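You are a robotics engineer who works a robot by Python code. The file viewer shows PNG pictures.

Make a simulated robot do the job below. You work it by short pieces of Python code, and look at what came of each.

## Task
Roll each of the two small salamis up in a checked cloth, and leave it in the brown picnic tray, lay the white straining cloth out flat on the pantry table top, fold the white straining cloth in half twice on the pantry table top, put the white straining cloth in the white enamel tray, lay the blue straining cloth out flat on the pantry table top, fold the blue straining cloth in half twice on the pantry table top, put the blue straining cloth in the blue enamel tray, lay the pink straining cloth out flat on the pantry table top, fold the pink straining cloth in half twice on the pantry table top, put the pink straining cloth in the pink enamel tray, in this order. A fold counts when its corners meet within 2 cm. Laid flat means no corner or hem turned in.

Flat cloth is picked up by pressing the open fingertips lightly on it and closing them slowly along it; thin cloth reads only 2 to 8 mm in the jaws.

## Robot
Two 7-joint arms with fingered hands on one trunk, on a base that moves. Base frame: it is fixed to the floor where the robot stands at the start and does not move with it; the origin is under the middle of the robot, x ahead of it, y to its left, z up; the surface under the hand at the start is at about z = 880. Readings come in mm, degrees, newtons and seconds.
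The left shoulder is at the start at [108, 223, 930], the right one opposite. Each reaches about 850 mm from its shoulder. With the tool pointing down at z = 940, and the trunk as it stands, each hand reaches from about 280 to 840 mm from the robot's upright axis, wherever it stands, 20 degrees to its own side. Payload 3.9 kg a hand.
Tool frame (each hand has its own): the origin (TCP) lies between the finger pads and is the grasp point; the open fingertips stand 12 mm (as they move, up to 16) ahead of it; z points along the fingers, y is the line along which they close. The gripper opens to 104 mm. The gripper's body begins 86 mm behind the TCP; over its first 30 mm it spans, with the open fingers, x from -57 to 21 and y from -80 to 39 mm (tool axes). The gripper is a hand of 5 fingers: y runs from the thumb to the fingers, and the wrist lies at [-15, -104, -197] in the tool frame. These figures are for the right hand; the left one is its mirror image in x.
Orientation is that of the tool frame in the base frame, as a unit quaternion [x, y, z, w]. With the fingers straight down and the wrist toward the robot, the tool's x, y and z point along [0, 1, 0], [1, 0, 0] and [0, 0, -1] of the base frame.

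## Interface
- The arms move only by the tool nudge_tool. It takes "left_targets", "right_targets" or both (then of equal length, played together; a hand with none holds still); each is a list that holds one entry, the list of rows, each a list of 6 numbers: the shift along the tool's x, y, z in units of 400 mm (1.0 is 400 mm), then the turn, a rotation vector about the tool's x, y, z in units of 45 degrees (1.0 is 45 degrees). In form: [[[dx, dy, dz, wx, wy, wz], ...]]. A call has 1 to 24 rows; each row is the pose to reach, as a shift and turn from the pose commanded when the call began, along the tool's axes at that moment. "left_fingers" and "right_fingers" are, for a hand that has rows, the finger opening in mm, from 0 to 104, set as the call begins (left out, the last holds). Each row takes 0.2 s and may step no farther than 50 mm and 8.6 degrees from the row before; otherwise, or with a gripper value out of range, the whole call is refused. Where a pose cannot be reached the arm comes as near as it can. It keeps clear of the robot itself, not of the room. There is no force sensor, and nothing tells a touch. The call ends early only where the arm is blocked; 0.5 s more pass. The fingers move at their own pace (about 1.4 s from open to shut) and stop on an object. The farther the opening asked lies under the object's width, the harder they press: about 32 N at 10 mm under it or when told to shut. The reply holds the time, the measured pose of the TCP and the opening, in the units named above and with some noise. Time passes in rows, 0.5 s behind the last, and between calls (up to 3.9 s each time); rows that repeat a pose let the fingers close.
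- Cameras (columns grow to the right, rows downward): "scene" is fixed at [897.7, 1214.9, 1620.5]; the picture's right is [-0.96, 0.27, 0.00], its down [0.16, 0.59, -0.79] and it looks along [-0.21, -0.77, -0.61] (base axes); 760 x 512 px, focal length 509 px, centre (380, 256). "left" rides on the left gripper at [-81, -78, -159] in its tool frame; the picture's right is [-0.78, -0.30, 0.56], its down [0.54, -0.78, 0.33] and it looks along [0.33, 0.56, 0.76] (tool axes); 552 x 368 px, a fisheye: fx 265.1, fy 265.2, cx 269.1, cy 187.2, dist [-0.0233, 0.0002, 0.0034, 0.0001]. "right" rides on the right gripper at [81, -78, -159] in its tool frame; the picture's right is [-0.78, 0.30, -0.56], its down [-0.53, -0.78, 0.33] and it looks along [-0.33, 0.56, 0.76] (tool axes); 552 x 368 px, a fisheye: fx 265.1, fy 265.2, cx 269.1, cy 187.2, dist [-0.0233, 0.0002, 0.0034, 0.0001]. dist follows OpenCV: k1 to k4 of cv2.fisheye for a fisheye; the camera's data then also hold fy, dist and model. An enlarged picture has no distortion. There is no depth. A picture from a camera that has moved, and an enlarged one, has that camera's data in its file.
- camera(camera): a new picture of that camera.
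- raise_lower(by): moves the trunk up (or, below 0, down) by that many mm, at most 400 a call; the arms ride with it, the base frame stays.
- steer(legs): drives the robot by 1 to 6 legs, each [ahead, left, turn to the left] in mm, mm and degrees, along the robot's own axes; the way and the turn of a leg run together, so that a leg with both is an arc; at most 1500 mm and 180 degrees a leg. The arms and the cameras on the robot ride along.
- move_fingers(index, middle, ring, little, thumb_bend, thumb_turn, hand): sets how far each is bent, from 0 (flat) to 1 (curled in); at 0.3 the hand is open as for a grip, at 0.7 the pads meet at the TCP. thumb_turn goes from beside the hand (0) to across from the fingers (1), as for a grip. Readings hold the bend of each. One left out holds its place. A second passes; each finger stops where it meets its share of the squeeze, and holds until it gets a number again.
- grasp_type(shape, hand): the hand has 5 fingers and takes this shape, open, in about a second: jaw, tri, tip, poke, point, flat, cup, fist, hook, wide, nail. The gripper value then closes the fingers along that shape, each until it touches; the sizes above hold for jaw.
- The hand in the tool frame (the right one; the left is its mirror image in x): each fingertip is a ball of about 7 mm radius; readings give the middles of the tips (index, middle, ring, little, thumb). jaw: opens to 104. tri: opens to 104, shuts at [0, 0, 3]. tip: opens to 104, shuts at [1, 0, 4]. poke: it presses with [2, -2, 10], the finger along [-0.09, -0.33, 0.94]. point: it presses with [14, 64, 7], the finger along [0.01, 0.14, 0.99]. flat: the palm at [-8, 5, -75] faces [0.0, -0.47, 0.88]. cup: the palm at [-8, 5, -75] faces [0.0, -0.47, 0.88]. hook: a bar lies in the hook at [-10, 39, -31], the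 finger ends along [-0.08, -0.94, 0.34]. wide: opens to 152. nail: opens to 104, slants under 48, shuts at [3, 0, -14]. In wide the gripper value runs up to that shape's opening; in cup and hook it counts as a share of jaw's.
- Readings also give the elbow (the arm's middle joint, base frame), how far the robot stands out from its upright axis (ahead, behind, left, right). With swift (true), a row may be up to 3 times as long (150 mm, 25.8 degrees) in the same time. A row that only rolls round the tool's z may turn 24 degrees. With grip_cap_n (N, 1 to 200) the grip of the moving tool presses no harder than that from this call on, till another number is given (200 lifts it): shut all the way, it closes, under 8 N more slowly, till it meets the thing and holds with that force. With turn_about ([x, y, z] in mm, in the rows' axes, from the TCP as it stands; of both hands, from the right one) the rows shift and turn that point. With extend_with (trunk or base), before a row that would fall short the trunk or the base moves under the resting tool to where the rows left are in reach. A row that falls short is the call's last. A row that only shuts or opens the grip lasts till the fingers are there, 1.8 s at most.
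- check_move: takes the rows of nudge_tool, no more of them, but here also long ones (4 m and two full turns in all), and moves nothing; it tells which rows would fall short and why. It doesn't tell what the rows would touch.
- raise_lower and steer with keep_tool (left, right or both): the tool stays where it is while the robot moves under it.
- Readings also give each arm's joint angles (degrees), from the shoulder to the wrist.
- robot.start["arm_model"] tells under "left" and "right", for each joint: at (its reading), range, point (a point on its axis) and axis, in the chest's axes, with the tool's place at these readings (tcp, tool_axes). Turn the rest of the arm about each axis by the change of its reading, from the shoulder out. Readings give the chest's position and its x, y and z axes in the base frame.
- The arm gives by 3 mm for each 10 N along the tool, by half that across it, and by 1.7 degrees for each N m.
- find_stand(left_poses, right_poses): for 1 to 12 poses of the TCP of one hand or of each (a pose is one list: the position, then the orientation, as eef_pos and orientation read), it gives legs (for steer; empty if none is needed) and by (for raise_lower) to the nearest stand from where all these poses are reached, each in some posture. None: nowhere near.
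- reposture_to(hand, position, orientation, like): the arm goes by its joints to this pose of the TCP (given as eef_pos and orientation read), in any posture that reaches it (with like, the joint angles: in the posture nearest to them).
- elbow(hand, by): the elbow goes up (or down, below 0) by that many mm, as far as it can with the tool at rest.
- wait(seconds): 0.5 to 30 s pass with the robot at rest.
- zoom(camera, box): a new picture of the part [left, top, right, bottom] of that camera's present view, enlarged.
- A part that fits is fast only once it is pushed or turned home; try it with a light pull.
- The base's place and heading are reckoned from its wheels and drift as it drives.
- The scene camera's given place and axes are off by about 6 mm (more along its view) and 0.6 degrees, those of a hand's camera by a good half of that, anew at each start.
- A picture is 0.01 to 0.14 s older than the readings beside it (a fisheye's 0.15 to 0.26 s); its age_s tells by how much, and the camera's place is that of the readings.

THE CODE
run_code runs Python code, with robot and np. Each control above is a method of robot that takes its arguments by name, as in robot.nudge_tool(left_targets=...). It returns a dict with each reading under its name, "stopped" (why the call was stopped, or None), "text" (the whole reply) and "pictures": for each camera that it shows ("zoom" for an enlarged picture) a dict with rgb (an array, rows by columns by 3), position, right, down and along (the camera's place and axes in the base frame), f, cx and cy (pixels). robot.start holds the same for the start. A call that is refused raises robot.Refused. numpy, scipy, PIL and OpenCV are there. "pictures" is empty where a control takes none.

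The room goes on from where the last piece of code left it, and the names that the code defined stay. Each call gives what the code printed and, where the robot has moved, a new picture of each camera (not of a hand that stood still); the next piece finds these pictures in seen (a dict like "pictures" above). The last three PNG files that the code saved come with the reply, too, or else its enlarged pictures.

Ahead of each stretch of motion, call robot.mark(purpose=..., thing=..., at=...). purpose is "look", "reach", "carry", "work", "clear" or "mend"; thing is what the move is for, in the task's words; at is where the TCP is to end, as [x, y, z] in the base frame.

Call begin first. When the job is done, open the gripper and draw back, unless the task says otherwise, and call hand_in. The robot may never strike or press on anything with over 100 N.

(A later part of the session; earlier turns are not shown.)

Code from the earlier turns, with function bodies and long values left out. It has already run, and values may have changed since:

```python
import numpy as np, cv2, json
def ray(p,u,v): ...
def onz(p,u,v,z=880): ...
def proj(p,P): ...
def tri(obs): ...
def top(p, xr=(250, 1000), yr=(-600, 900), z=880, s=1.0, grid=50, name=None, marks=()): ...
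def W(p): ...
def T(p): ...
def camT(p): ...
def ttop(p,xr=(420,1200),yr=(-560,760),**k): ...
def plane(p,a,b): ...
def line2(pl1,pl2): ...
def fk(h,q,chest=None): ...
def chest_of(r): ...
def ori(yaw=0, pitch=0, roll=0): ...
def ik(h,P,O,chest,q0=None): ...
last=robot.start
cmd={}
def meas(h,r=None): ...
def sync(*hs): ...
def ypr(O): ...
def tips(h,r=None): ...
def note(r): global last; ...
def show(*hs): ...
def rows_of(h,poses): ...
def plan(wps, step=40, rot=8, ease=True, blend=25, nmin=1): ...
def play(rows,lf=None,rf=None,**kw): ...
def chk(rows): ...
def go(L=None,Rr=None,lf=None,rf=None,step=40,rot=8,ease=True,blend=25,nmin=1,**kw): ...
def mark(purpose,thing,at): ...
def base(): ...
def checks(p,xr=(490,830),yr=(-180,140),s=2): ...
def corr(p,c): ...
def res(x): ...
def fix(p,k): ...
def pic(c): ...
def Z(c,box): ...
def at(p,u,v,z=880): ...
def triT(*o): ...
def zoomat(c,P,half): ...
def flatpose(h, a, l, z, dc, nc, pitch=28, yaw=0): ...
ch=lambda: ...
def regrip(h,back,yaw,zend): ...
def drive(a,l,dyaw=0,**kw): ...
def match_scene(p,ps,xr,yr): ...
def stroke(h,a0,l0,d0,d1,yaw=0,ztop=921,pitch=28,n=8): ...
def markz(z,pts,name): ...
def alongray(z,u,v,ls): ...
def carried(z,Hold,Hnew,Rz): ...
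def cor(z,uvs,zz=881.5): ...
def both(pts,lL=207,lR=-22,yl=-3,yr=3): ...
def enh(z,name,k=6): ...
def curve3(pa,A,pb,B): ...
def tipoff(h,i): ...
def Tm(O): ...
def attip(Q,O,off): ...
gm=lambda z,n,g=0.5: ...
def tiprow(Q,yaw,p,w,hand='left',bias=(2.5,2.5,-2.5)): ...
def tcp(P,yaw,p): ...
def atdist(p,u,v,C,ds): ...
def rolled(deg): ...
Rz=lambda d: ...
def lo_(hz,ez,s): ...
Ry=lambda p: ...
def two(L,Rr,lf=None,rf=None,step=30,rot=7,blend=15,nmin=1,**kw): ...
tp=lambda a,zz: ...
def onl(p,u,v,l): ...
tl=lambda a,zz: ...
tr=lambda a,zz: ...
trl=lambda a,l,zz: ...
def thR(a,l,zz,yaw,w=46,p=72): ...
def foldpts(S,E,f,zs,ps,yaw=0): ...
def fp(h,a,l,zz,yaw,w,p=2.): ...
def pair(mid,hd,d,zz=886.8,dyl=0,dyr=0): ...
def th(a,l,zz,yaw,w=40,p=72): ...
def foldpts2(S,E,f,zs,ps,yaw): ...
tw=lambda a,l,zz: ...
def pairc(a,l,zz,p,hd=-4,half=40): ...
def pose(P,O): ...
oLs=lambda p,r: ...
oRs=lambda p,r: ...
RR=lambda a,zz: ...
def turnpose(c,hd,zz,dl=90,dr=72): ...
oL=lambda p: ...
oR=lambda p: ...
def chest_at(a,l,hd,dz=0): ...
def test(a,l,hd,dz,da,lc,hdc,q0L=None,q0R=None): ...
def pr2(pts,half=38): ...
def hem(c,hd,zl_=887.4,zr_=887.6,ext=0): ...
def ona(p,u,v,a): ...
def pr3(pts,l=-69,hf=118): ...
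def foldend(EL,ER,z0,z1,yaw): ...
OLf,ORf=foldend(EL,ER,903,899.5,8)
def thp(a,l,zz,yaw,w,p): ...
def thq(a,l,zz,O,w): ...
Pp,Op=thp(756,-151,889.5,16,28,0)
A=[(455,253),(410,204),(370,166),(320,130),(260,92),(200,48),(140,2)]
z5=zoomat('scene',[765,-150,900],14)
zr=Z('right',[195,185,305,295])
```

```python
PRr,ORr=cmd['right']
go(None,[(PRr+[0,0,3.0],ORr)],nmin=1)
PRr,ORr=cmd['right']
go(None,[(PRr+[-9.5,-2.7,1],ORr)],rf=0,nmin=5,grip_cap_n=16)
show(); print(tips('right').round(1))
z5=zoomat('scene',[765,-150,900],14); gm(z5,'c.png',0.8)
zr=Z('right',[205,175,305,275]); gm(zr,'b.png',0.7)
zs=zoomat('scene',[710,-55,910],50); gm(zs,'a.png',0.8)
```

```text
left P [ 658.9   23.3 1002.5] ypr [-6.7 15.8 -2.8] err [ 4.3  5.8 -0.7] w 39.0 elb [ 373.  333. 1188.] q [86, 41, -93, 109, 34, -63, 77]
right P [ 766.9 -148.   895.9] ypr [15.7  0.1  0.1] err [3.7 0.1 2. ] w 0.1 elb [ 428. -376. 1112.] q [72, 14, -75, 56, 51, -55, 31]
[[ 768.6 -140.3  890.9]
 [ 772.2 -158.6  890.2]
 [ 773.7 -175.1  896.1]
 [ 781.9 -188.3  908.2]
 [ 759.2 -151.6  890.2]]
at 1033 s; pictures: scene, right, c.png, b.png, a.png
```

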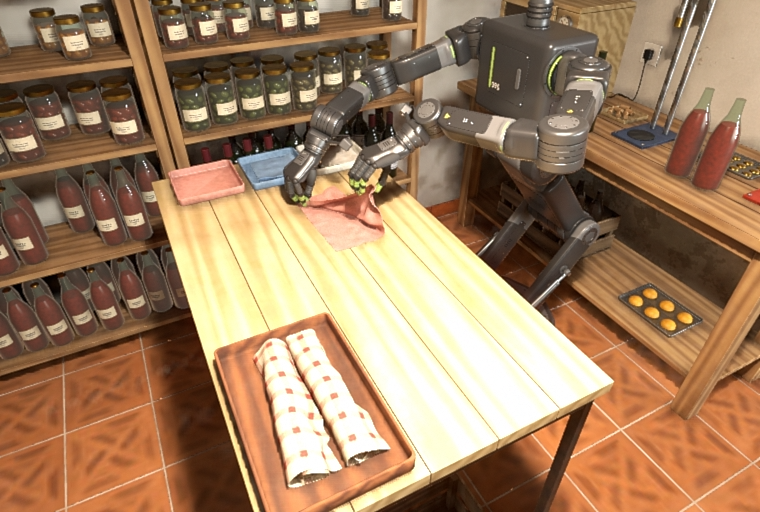

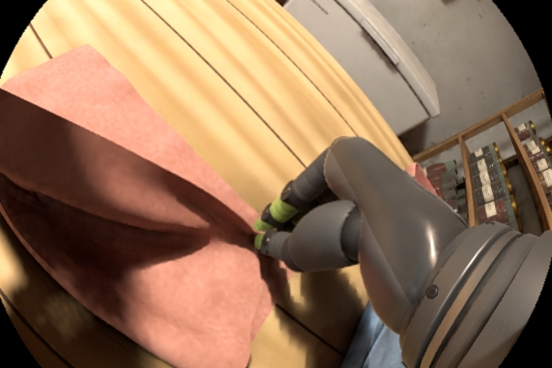

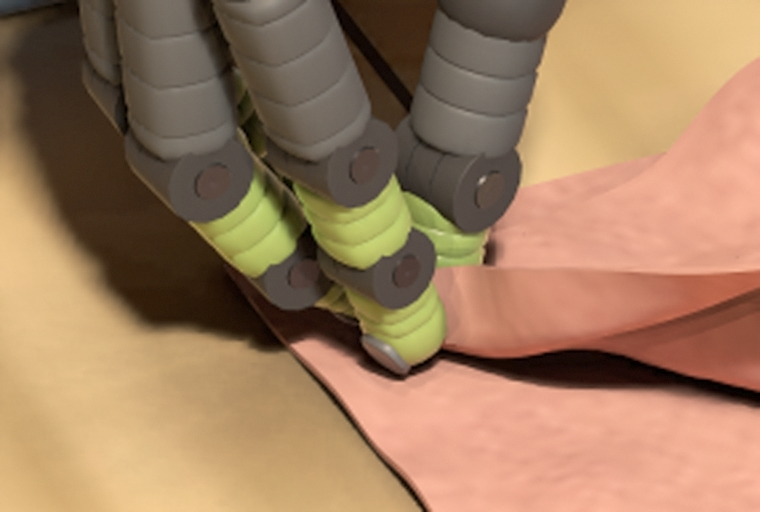

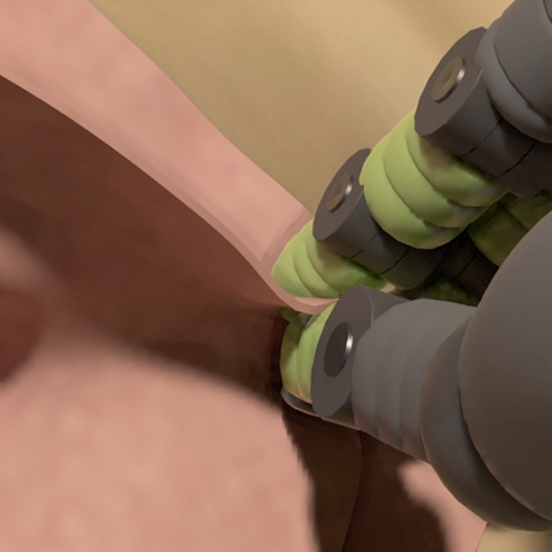

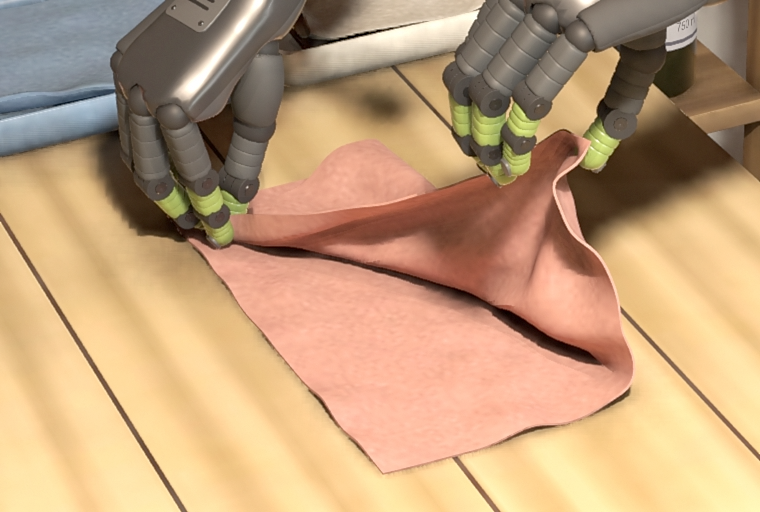

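```python
print(cor(zs,[(385,473),(186,239)],882))
BL=np.array([4.3,6.3,-0.6]); BR=np.array([4,0.3,2.3])
R4=lambda p:Rz(4)@ORf(p)
Lw=[thq(640,38,998,ori(-6,15,-4),40),thq(645,50,1002,ori(-5,14,-4),40),thq(632,51,992,ori(-5,16,-4),40),thq(690,54,950,ori(-10,4,-4),40),thq(726,57,914,ori(-16,-2,-3),40),thq(738,58,900,ori(-20,-3,-2),40)]
Rw=[((738,-163,942),ori(12,3,3)),((690,-178,985),R4(12)),((655,-184,992),R4(14)),((715,-181,950),R4(-6)),((749,-178,916),R4(-14)),((761,-177,905),R4(-16))]
mark('mend','pink straining cloth',[761,-60,903])
two(Lw,Rw,step=18,blend=10)
show(); print(tips('left').round(1)[4])
zs=zoomat('scene',[710,-55,900],50); gm(zs,'c.png',0.8)
zl=Z('left',[235,205,355,325]); gm(zl,'a.png',0.6)
zr=Z('right',[205,165,325,285]); gm(zr,'b.png',0.7)
```

```text
[[ 766.5   81.2]
 [ 780.  -159.9]]
left P [763.8  47.9 902.3] ypr [-20.8  -3.2  -1.2] err [4.1 5.6 0.3] w 39.0 elb [ 420.  245. 1163.] q [82, 23, -94, 57, 79, -46, 17]
right P [ 762.2 -177.3  903.2] ypr [  4.  -15.8   8.3] err [ 5.2 -0.   0.5] w 0.1 elb [ 436. -342. 1134.] q [76, 9, -70, 37, 66, -66, 24]
[737.8  57.4 900.7]
at 1037 s; pictures: scene, right, left, c.png, a.png, b.png
```

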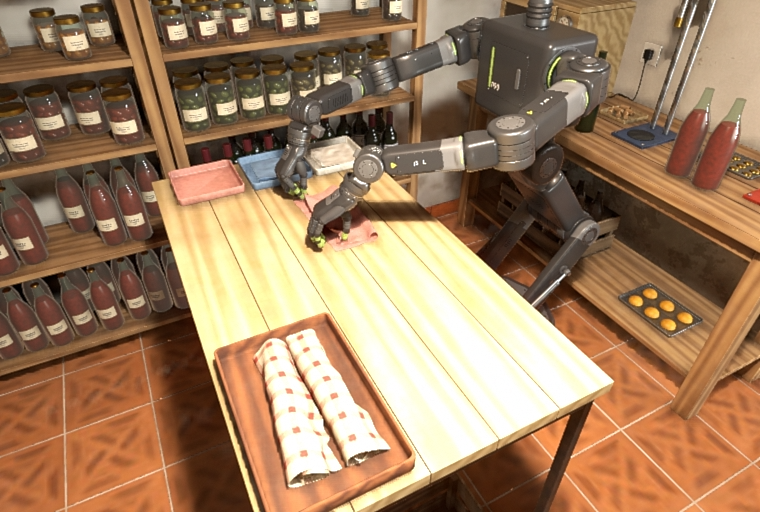

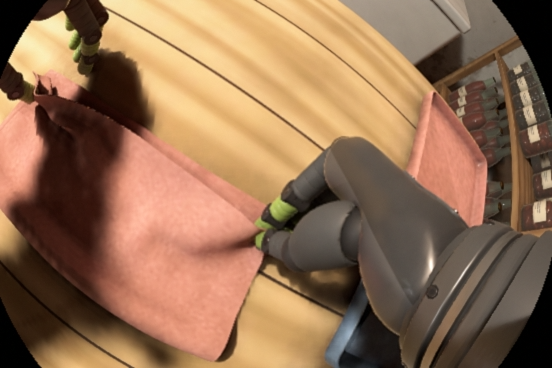

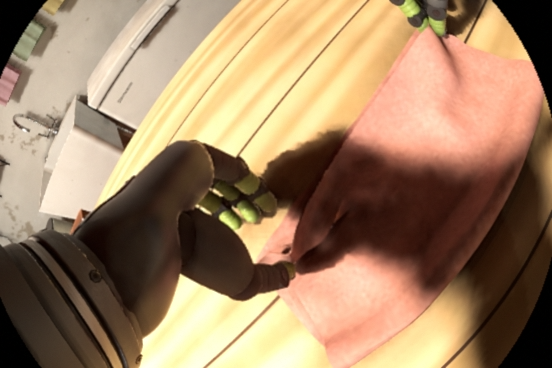

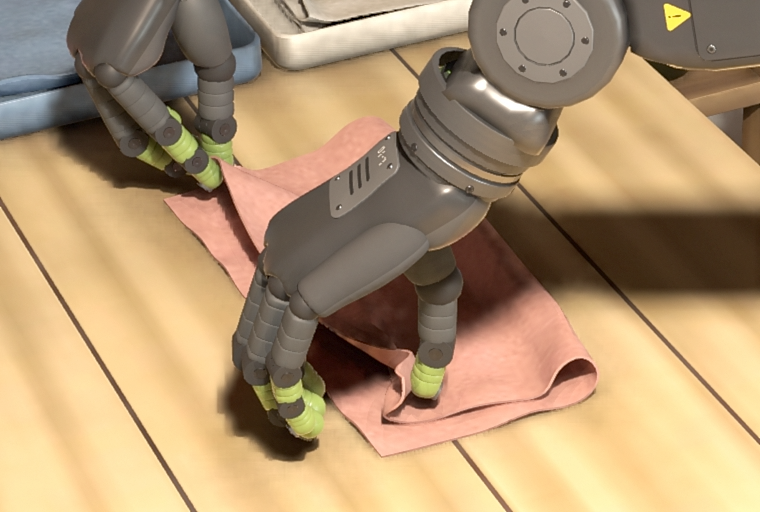

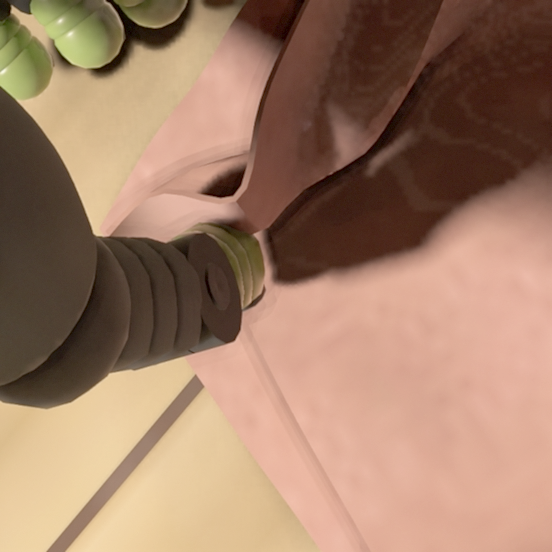

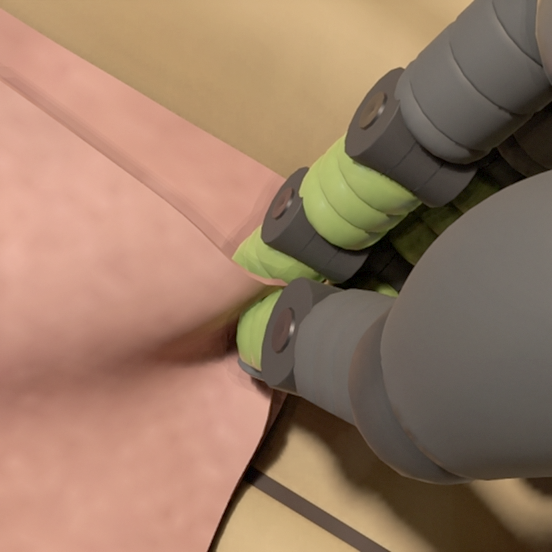

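```python
print(cor(zs,[(382,456),(164,201)],882))
two([thq(741,75,900,ori(-22,-3,-2),40)],[((762,-183,905),R4(-16))],step=8)
show(); print(tips('left').round(1)[4], last['left_fingertips'][4], last['right_fingertips'])
zs=zoomat('scene',[710,-55,900],50); gm(zs,'c.png',0.8)
zl=Z('left',[235,205,355,325]); gm(zl,'a.png',0.6)
zr=Z('right',[205,165,325,285]); gm(zr,'b.png',0.7)
```

```text
[[ 767.2   80.7]
 [ 782.8 -185.6]]
left P [767.   63.5 902.1] ypr [-22.4  -3.2  -1. ] err [4.6 5.1 0.1] w 38.4 elb [ 421.  252. 1160.] q [82, 24, -93, 55, 81, -46, 11]
right P [ 763.1 -180.9  904.8] ypr [  4.2 -15.7   8.2] err [5.1 2.4 2.1] w 0.1 elb [ 435. -344. 1132.] q [76, 9, -69, 37, 66, -66, 23]
[741.1  70.3 900.7] [-3.5, -26.4, 2.9] [[4.0, 3.7, 4.5], [-12.7, 2.0, 4.3], [-28.0, -0.8, -0.2], [-42.9, 2.1, -12.1], [-2.2, -4.2, 3.8]]
at 1039 s; pictures: scene, right, left, c.png, a.png, b.png
```

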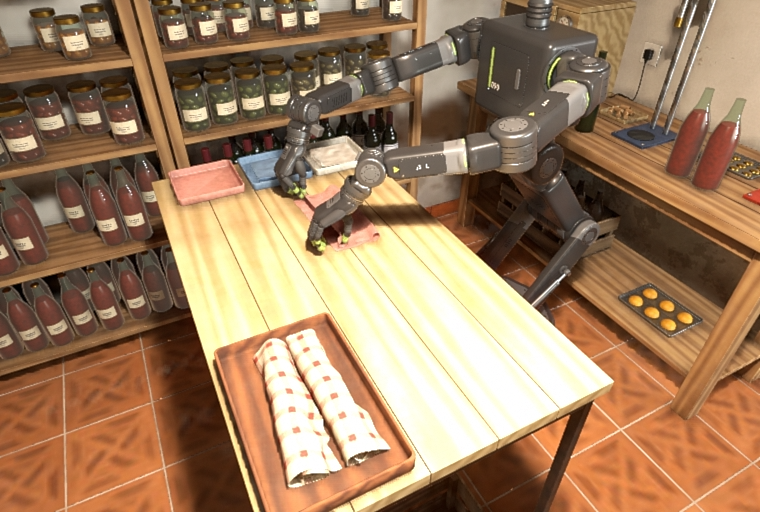

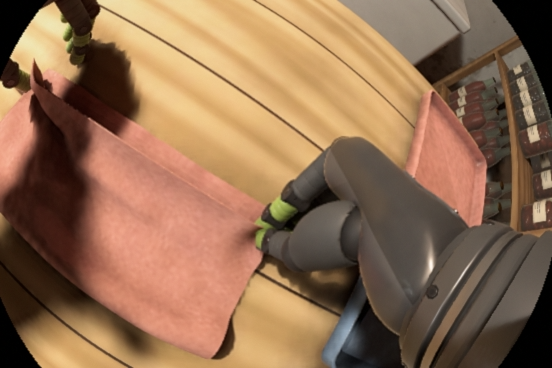

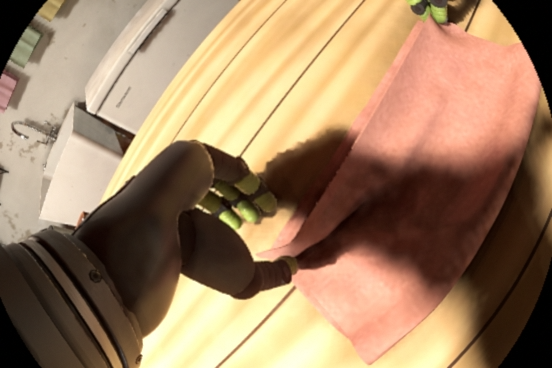

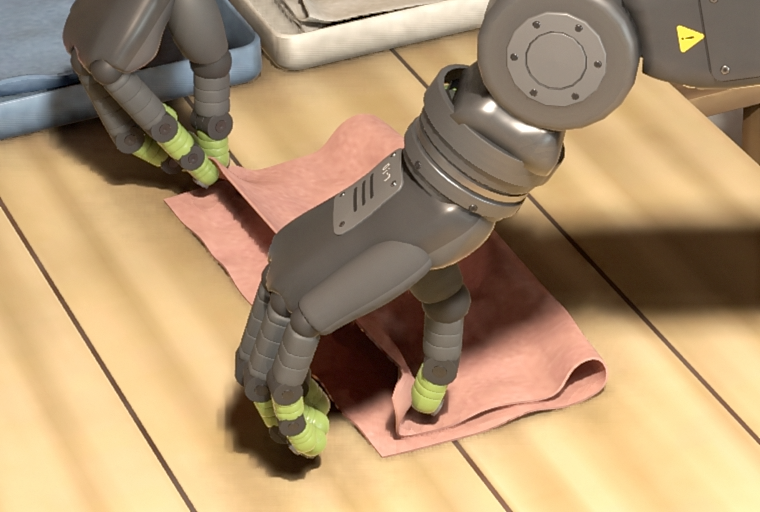

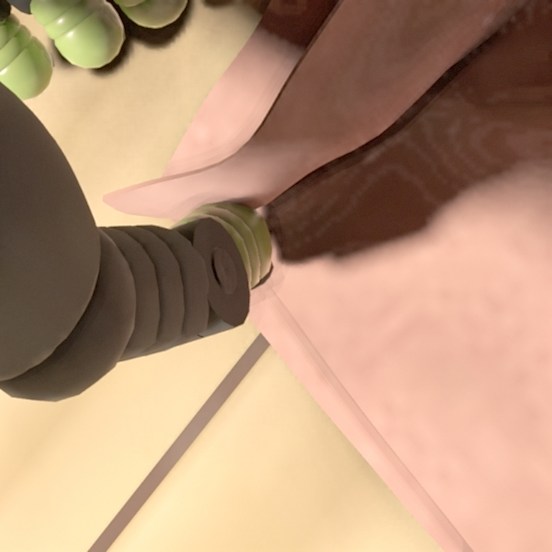

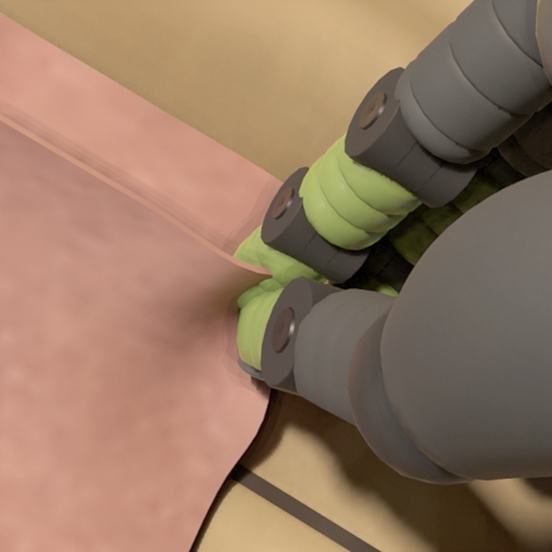

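```python
BR=np.array([5,0.3,1.5])
two([thq(742,65,900,ori(-26,-3,-2),40)],[((766,-178,902),R4(-16))],step=8)
two(None,[((766,-178,902),R4(-14))],rf=24,nmin=2)
show(); print(tips('right').round(1))
z4=zoomat('scene',[765,-175,890],16); gm(z4,'c.png',0.8)
zr=Z('right',[205,175,325,295]); gm(zr,'b.png',0.7)
zl=zoomat('left',[765,-175,890],25); gm(zl,'a.png',0.7)
```

```text
left P [767.5  53.7 901.1] ypr [-26.7  -3.6  -1.1] err [ 5.   7.  -0.9] w 39.2 elb [ 419.  245. 1159.] q [81, 23, -91, 52, 85, -47, 4]
right P [ 766.3 -178.1  902.6] ypr [  4.3 -13.9   7.9] err [5.3 0.2 2.1] w 24.3 elb [ 437. -352. 1130.] q [76, 10, -70, 40, 64, -64, 25]
[[ 784.7 -169.2  895.5]
 [ 785.3 -187.3  893. ]
 [ 786.1 -203.6  893.6]
 [ 792.4 -219.1  903.1]
 [ 745.4 -180.6  904.6]]
at 1041 s; pictures: scene, right, left, c.png, b.png, a.png
```

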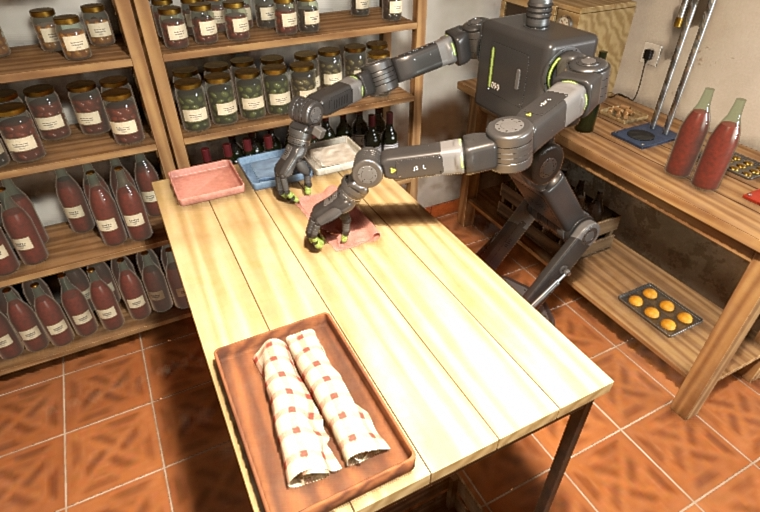

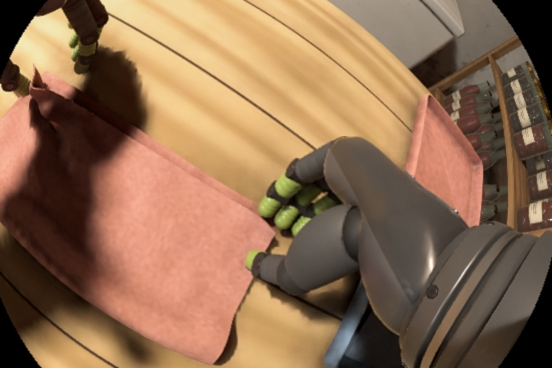

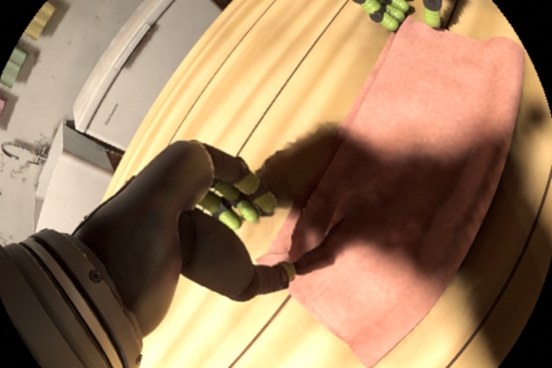

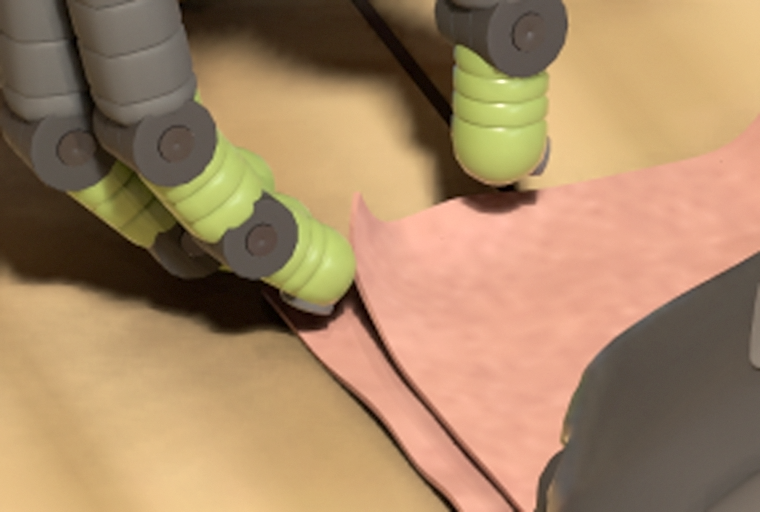

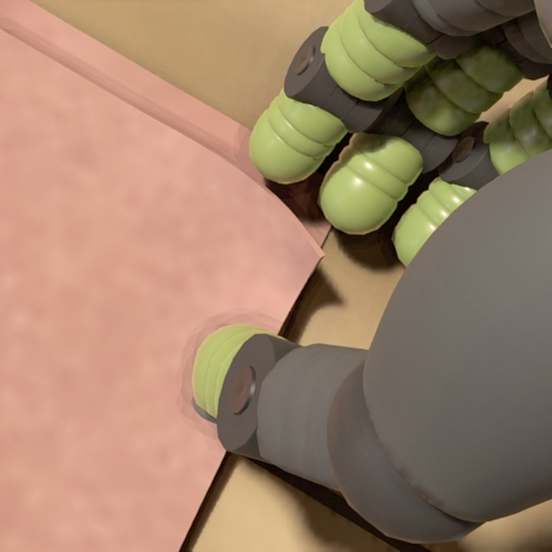

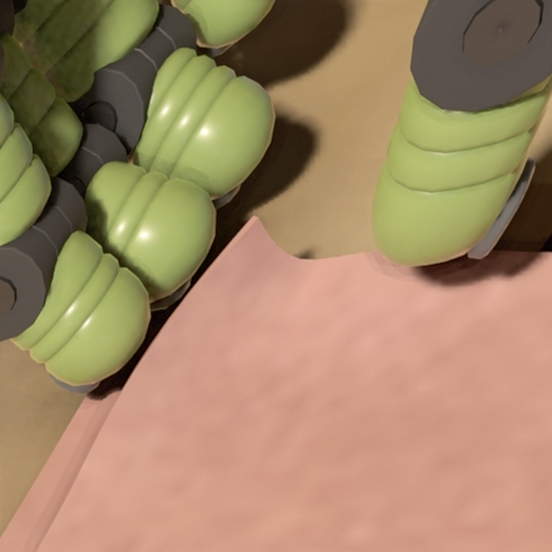

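```python
print('tip',triT((zr,324,256),(zl,255,216)),triT((zr,324,256),(z4,357,193)))
print('low',cor(z4,[(261,287),(345,385),(455,510)],882),cor(zr,[(335,225),(240,125),(35,0)],882))
print('top hem',cor(zr,[(200,148),(100,88),(0,22)],886),cor(z4,[(400,365),(520,510)],886))
```

```text
tip (array([ 770.4, -186.7,  895. ]), [1.1, 1.1]) (array([ 767.8, -183.2,  900.1]), [2.6, 2.6])
low [[ 783.  -187.6]
 [ 780.8 -150.6]
 [ 777.7 -105. ]] [[ 781.2 -189.5]
 [ 786.9 -163.2]
 [ 784.2 -118.2]]
top hem [[ 777.6 -158.2]
 [ 776.3 -136.8]
 [ 776.  -115.7]] [[ 772.1 -146.2]
 [ 769.9  -94.1]]
at 1041 s; pictures: none, as the robot has not moved
```

```python
BR=np.array([5,0.3,2.4])
mark('mend','pink straining cloth',[730,-92,885])
Ot=ori(6,5,2)
Pp,Op=fp('right',750,-88,890.5,20,24,2.0)
two(None,[thq(756,-181,903,ori(5,-2,4),24),thq(766,-182,897,Ot,24),thq(771,-183,889.5,Ot,24),thq(771,-183,904,Ot,24),(Pp+[8,-25,28],ori(16,3)),(Pp+[0,0,14],Op),(Pp,Op)],step=14,blend=2)
show('right'); e0=meas('right')[0]-cmd['right'][0]
two([thq(742,66,905,ori(-42,-2,-1),40)],[(Pp-[0,0,11],Op)],step=8,rot=5)
show(); print(tips('right').round(1), (meas('right')[0]-cmd['right'][0]-e0)/0.3)
zs=zoomat('scene',[740,-30,900],36); gm(zs,'c.png',0.8)
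```

```text
right P [731.1 -90.5 894. ] ypr [19.7  2.3 -0.1] err [5.4 2.2 2.6] w 24.7 elb [ 425. -371. 1109.] q [72, 14, -80, 66, 47, -55, 40]
left P [762.4  47.8 907.7] ypr [-42.4  -2.9  -0.2] err [4.2 6.5 0.3] w 38.7 elb [ 424.  234. 1154.] q [80, 21, -87, 47, 95, -50, -22]
right P [732.3 -91.5 891.2] ypr [19.7  2.5  0.2] err [ 6.6  1.1 10.8] w 21.3 elb [ 426. -368. 1107.] q [72, 13, -80, 65, 47, -54, 40]
[[ 743.9  -82.1  888.9]
 [ 751.7  -96.5  888.5]
 [ 752.9 -111.3  891.8]
 [ 760.4 -126.9  903.9]
 [ 719.1  -95.8  889.9]] [ 3.71469256 -3.47706026 27.33333333]
at 1046 s; pictures: scene, right, left, c.png
```

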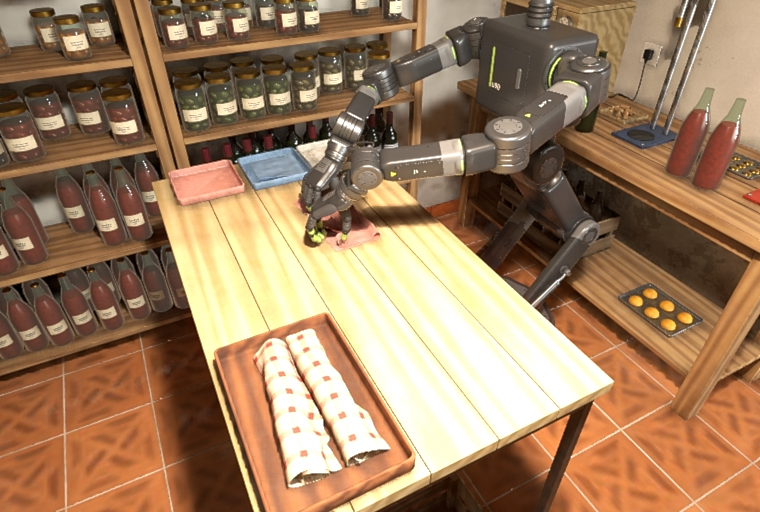

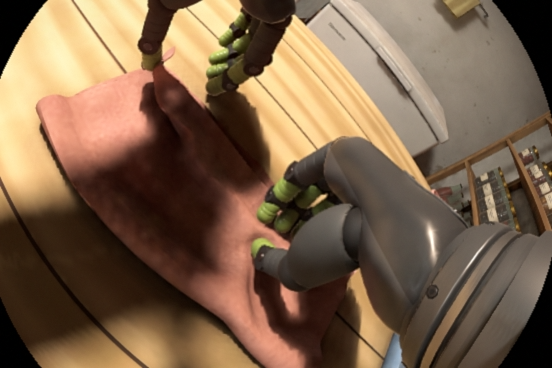

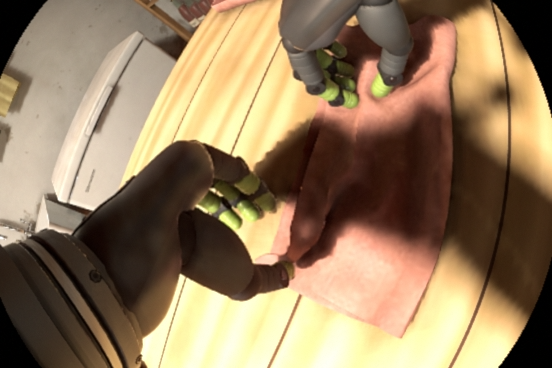

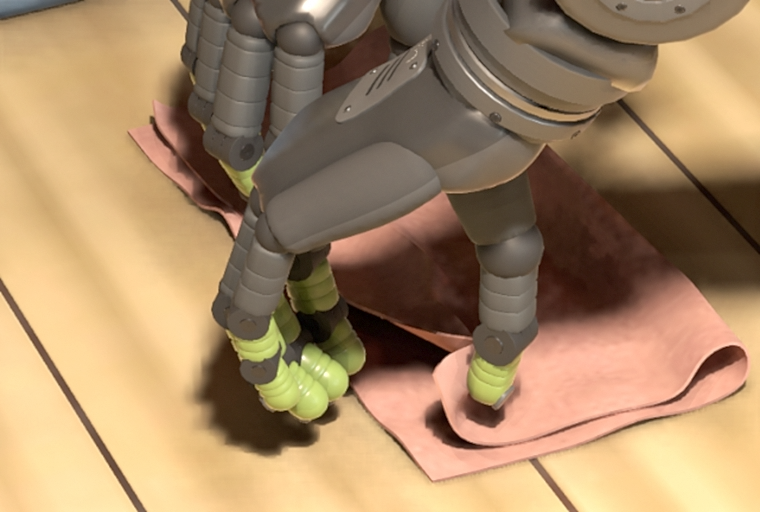

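```python
eL0=meas('left')[0]-cmd['left'][0]; eR0=meas('right')[0]-cmd['right'][0]
two([thq(741,88,908,ori(-45,-2,-1),40)],None,step=8)
show(); print(tips('left').round(1)[4],last['left_fingertips'][4], meas('left')[0]-cmd['left'][0]-eL0, meas('right')[0]-cmd['right'][0]-eR0)
zs=zoomat('scene',[740,-30,900],36); gm(zs,'c.png',0.8)
zl=Z('left',[235,205,355,325]); gm(zl,'a.png',0.6)
zr=zoomat('right',tips('left')[4],22); gm(zr,'b.png',0.6)
```

```text
left P [761.4  65.6 910. ] ypr [-45.6  -2.5  -0.5] err [ 5.1  3.4 -0.4] w 39.2 elb [ 419.  241. 1151.] q [79, 23, -84, 46, 98, -52, -29]
right P [732.3 -89.4 892.7] ypr [20.1  2.8  0.4] err [ 6.6  3.3 12.3] w 19.5 elb [ 426. -368. 1107.] q [72, 13, -80, 65, 47, -54, 40]
[742.3  80.9 909.1] [-2.9, -24.2, 2.0] [ 0.93415716 -3.08163415 -0.7       ] [0.02670278 2.13758905 1.5       ]
at 1048 s; pictures: scene, left, c.png, a.png, b.png
```

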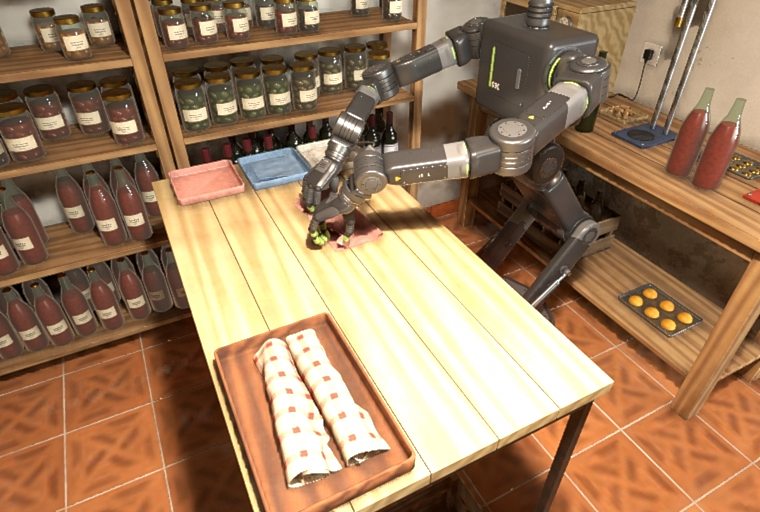

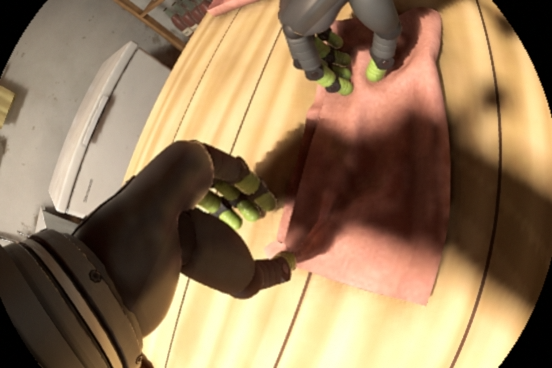

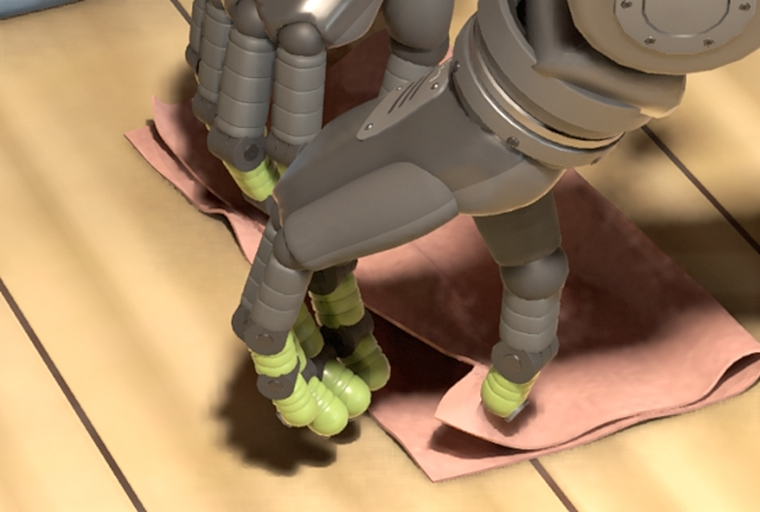

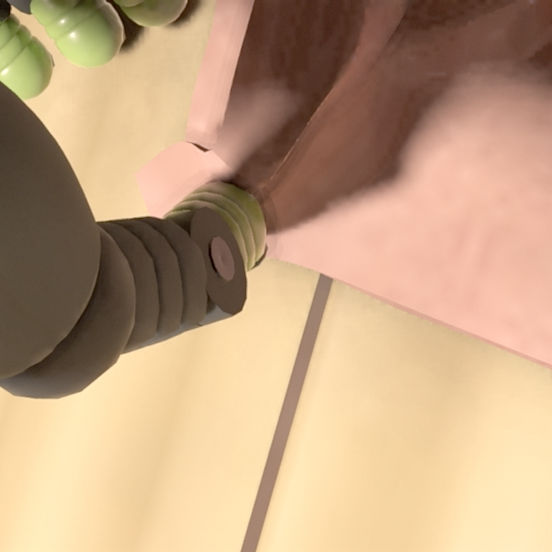

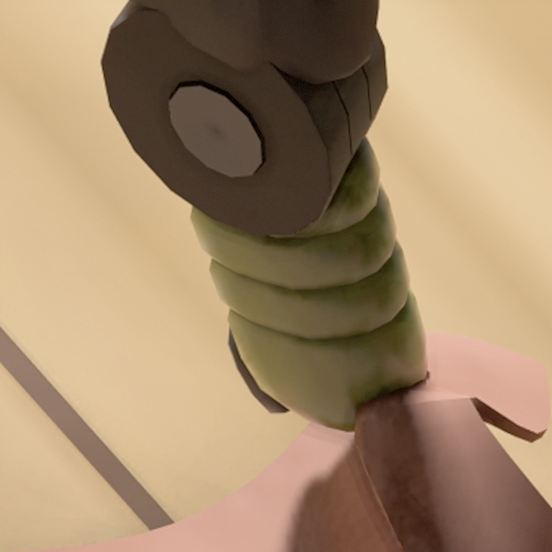

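```python
PRr,ORr=cmd['right']
go(None,[(PRr+[0,0,-3],ORr)])
two([thq(741,100,910,ori(-50,-2,-1),40)],None,step=8)
show(); print(tips('left').round(1)[4],last['left_fingertips'][4], meas('left')[0]-cmd['left'][0]-eL0, meas('right')[0]-cmd['right'][0]-eR0)
zs=zoomat('scene',[740,-30,900],36); gm(zs,'c.png',0.8)
zl=Z('left',[235,205,355,325]); gm(zl,'a.png',0.6)
zr=zoomat('right',tips('left')[4],22); gm(zr,'b.png',0.6)
```

```text
left P [758.5  73.8 912. ] ypr [-50.7  -2.4  -0.8] err [ 4.1  1.2 -0.4] w 39.0 elb [ 419.  240. 1151.] q [79, 22, -82, 42, 101, -56, -39]
right P [732.8 -86.9 892.5] ypr [20.1  3.   0.5] err [ 7.1  5.7 15.1] w 19.7 elb [ 426. -367. 1109.] q [71, 13, -80, 65, 47, -54, 40]
[741.4  94.9 910.6] [0.2, -27.1, 2.5] [-0.13009507 -5.32535093 -0.7       ] [0.52512262 4.58740082 4.3       ]
at 1050 s; pictures: scene, left, c.png, a.png, b.png
```

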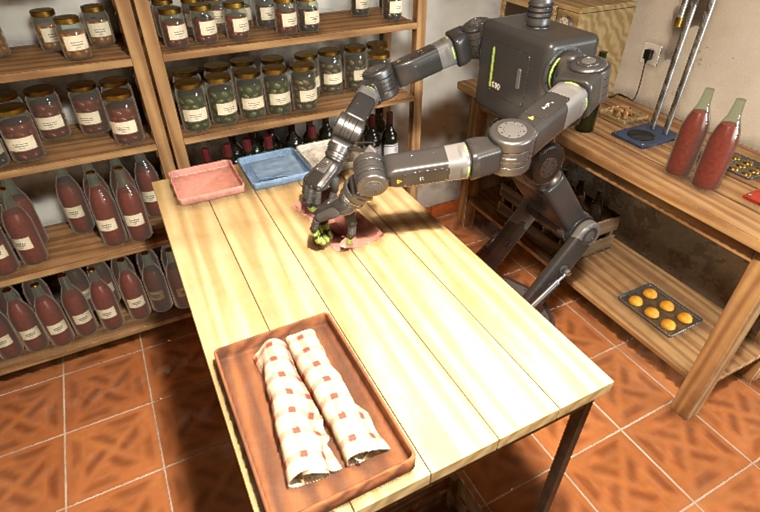

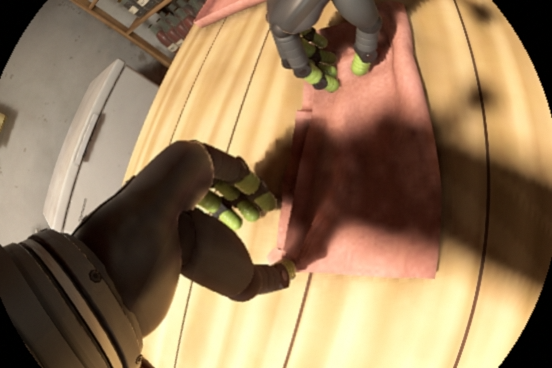

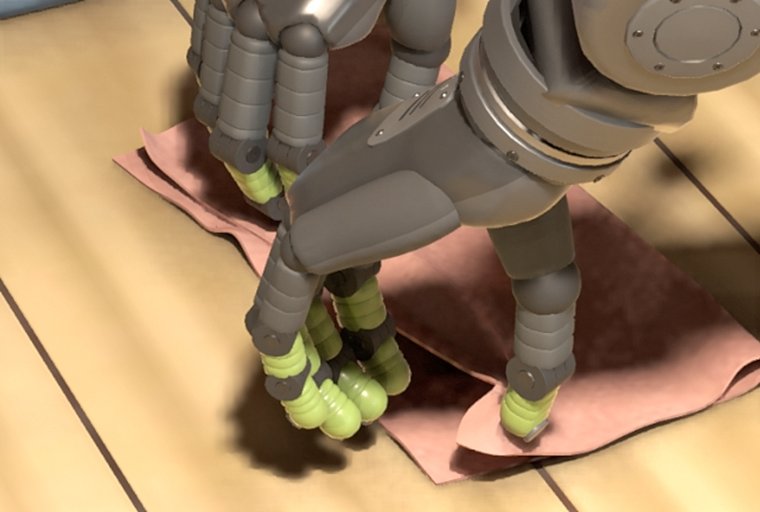

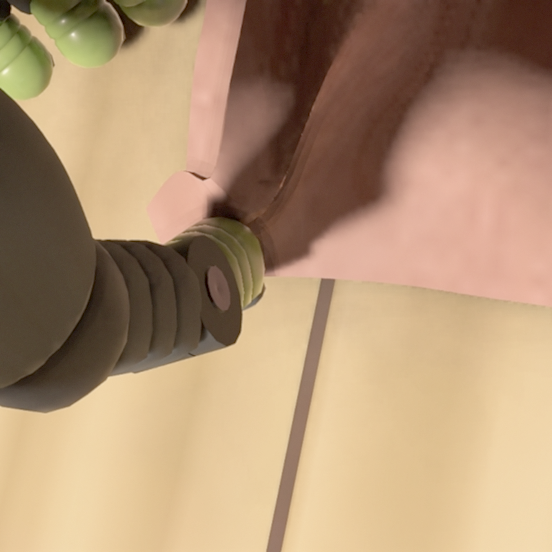

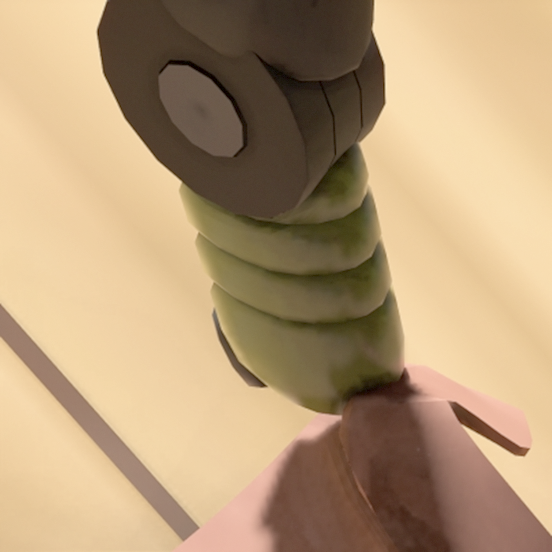

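```python
PLc,OLc=cmd['left']
rows={'left':[(PLc+[0,36,4],OLc),(PLc+[0,36,4],OLc)]}
print(chk(rows)[:100])
play(rows)
show(); print(tips('left').round(1)[4],last['left_fingertips'][4], meas('left')[0]-cmd['left'][0]-eL0, meas('right')[0]-cmd['right'][0]-eR0)
zs=zoomat('scene',[730,-10,900],42); gm(zs,'c.png',0.8)
zl=Z('left',[235,185,375,325]); gm(zl,'a.png',0.6)
zr=zoomat('right',tips('left')[4],26); gm(zr,'b.png',0.6)
```

```text
every row is in reach
left fingertips at the last pose, as now bent (base frame): [[738.0, 243.0, 91
left P [759.6 112.9 917.2] ypr [-50.7  -2.8  -0.5] err [5.1 4.3 0.8] w 39.7 elb [ 415.  257. 1151.] q [79, 25, -79, 41, 102, -58, -43]
right P [732.8 -86.5 892.4] ypr [19.9  2.9  0.4] err [ 7.1  6.1 15. ] w 19.1 elb [ 426. -367. 1109.] q [71, 13, -80, 65, 46, -54, 40]
[742.7 134.9 915.4] [0.9, -27.5, 3.1] [ 0.90201921 -2.14455538  0.5       ] [0.50687732 4.99930749 4.2       ]
at 1052 s; pictures: scene, left, c.png, a.png, b.png
```

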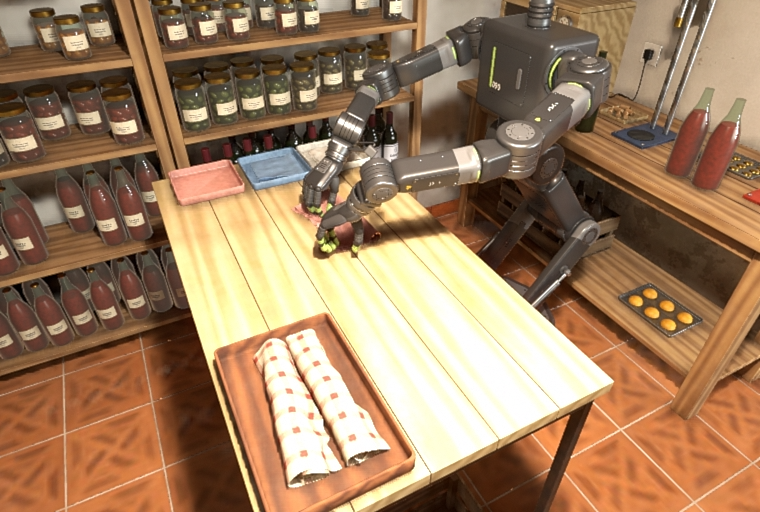

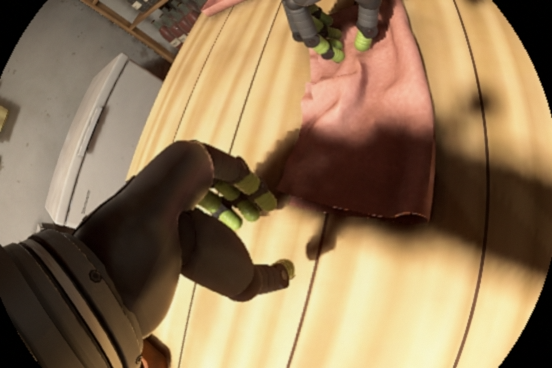

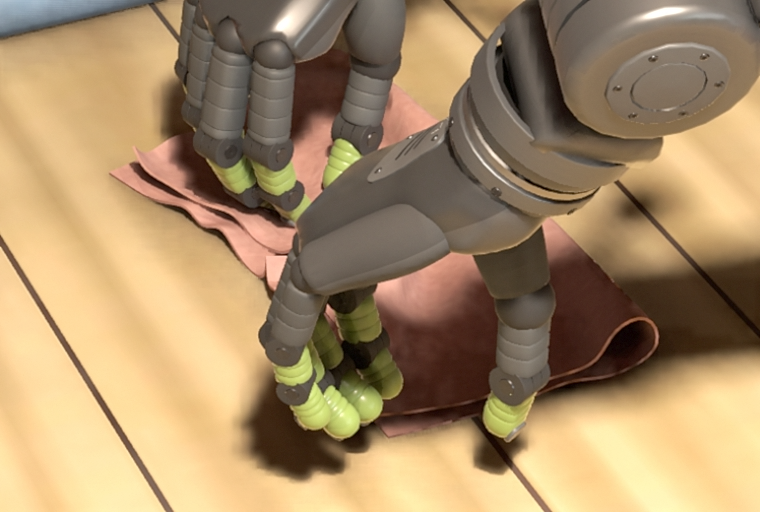

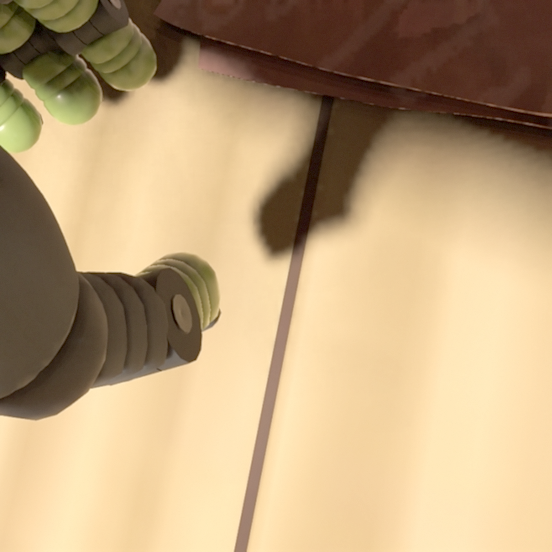

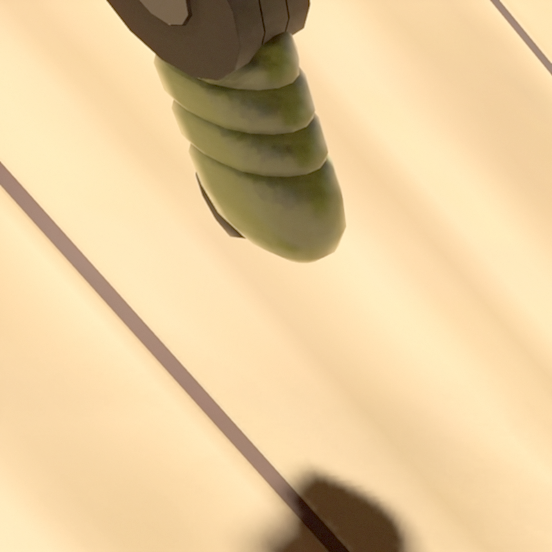

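```python
mark('clear','pink straining cloth',[725,-120,935])
PRm,ORm=meas('right'); PLm,OLm=meas('left')
BL=np.array([4.5,6,0]); BR=np.array([5,0.5,2.5])
two([(PLm+[0,0,6],OLm),(PLm+[-25,5,35],ori(-25,2))],[(PRm+[0,0,8],ORm),(PRm+[0,-5,24],ORm)],lf=30,step=14,blend=3)
show()
zs=zoomat('scene',[710,-50,890],46); gm(zs,'c.png',0.8)
zr=Z('right',[190,150,400,360]); gm(zr,'b.png',0.7)
```

```text
left P [735.4 118.6 953. ] ypr [-25.7   1.8   1. ] err [5.3 6.6 0.8] w 29.3 elb [ 379.  329. 1183.] q [85, 40, -92, 75, 78, -46, 13]
right P [732.1 -91.9 915.2] ypr [19.8  2.7  0.3] err [4.3 0.1 1.3] w 24.1 elb [ 429. -372. 1117.] q [73, 14, -78, 68, 48, -57, 39]
at 1055 s; pictures: scene, right, left, c.png, b.png
```

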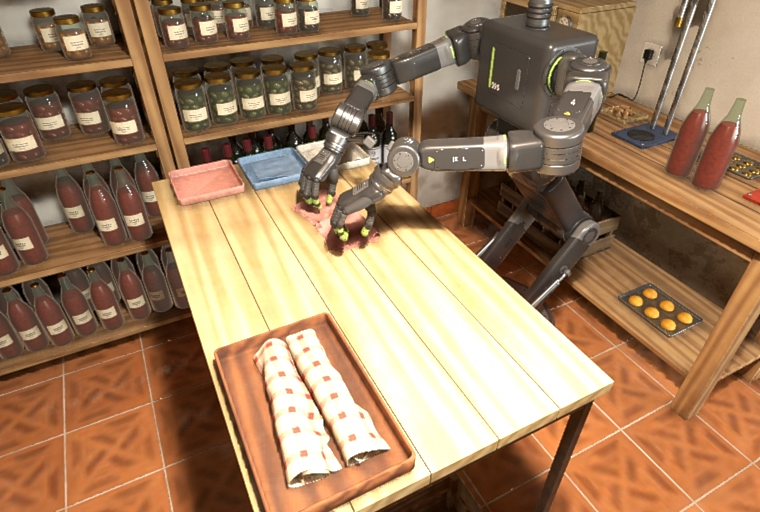

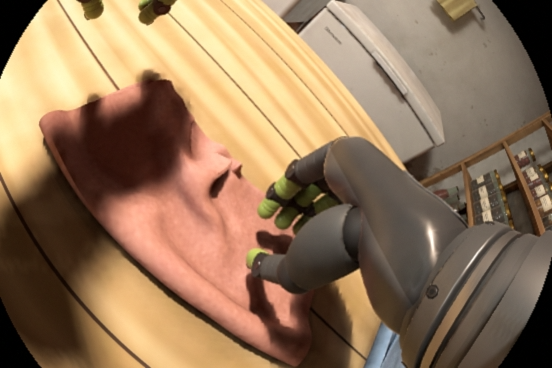

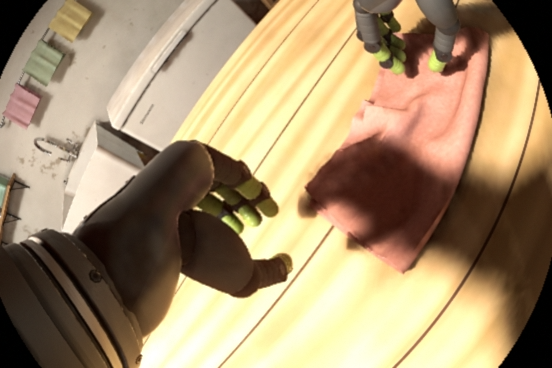

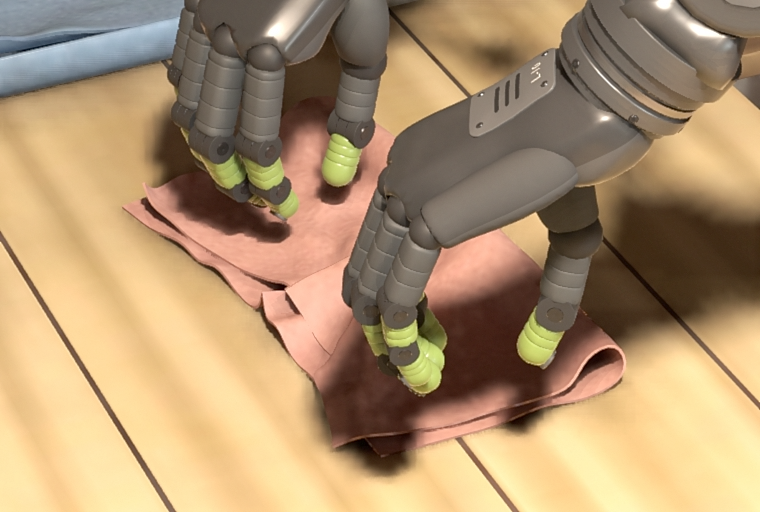

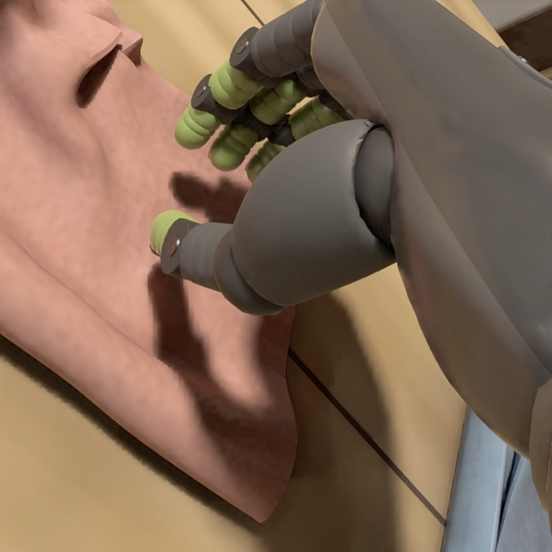

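```python
zl=Z('left',[285,165,365,245]); gm(zl,'a.png',0.5)
zr=Z('right',[125,55,205,135]); gm(zr,'b.png',0.5)
z2=zoomat('scene',[765,70,890],12); gm(z2,'c.png',0.6)
print(cor(zs,[(123,208),(382,456),(622,375),(256,306)],882))
```

```text
[[ 800.8 -158.4]
 [ 766.7   85.4]
 [ 646.8   78.1]
 [ 773.6  -48.3]]
at 1055 s; pictures: a.png, b.png, c.png
```

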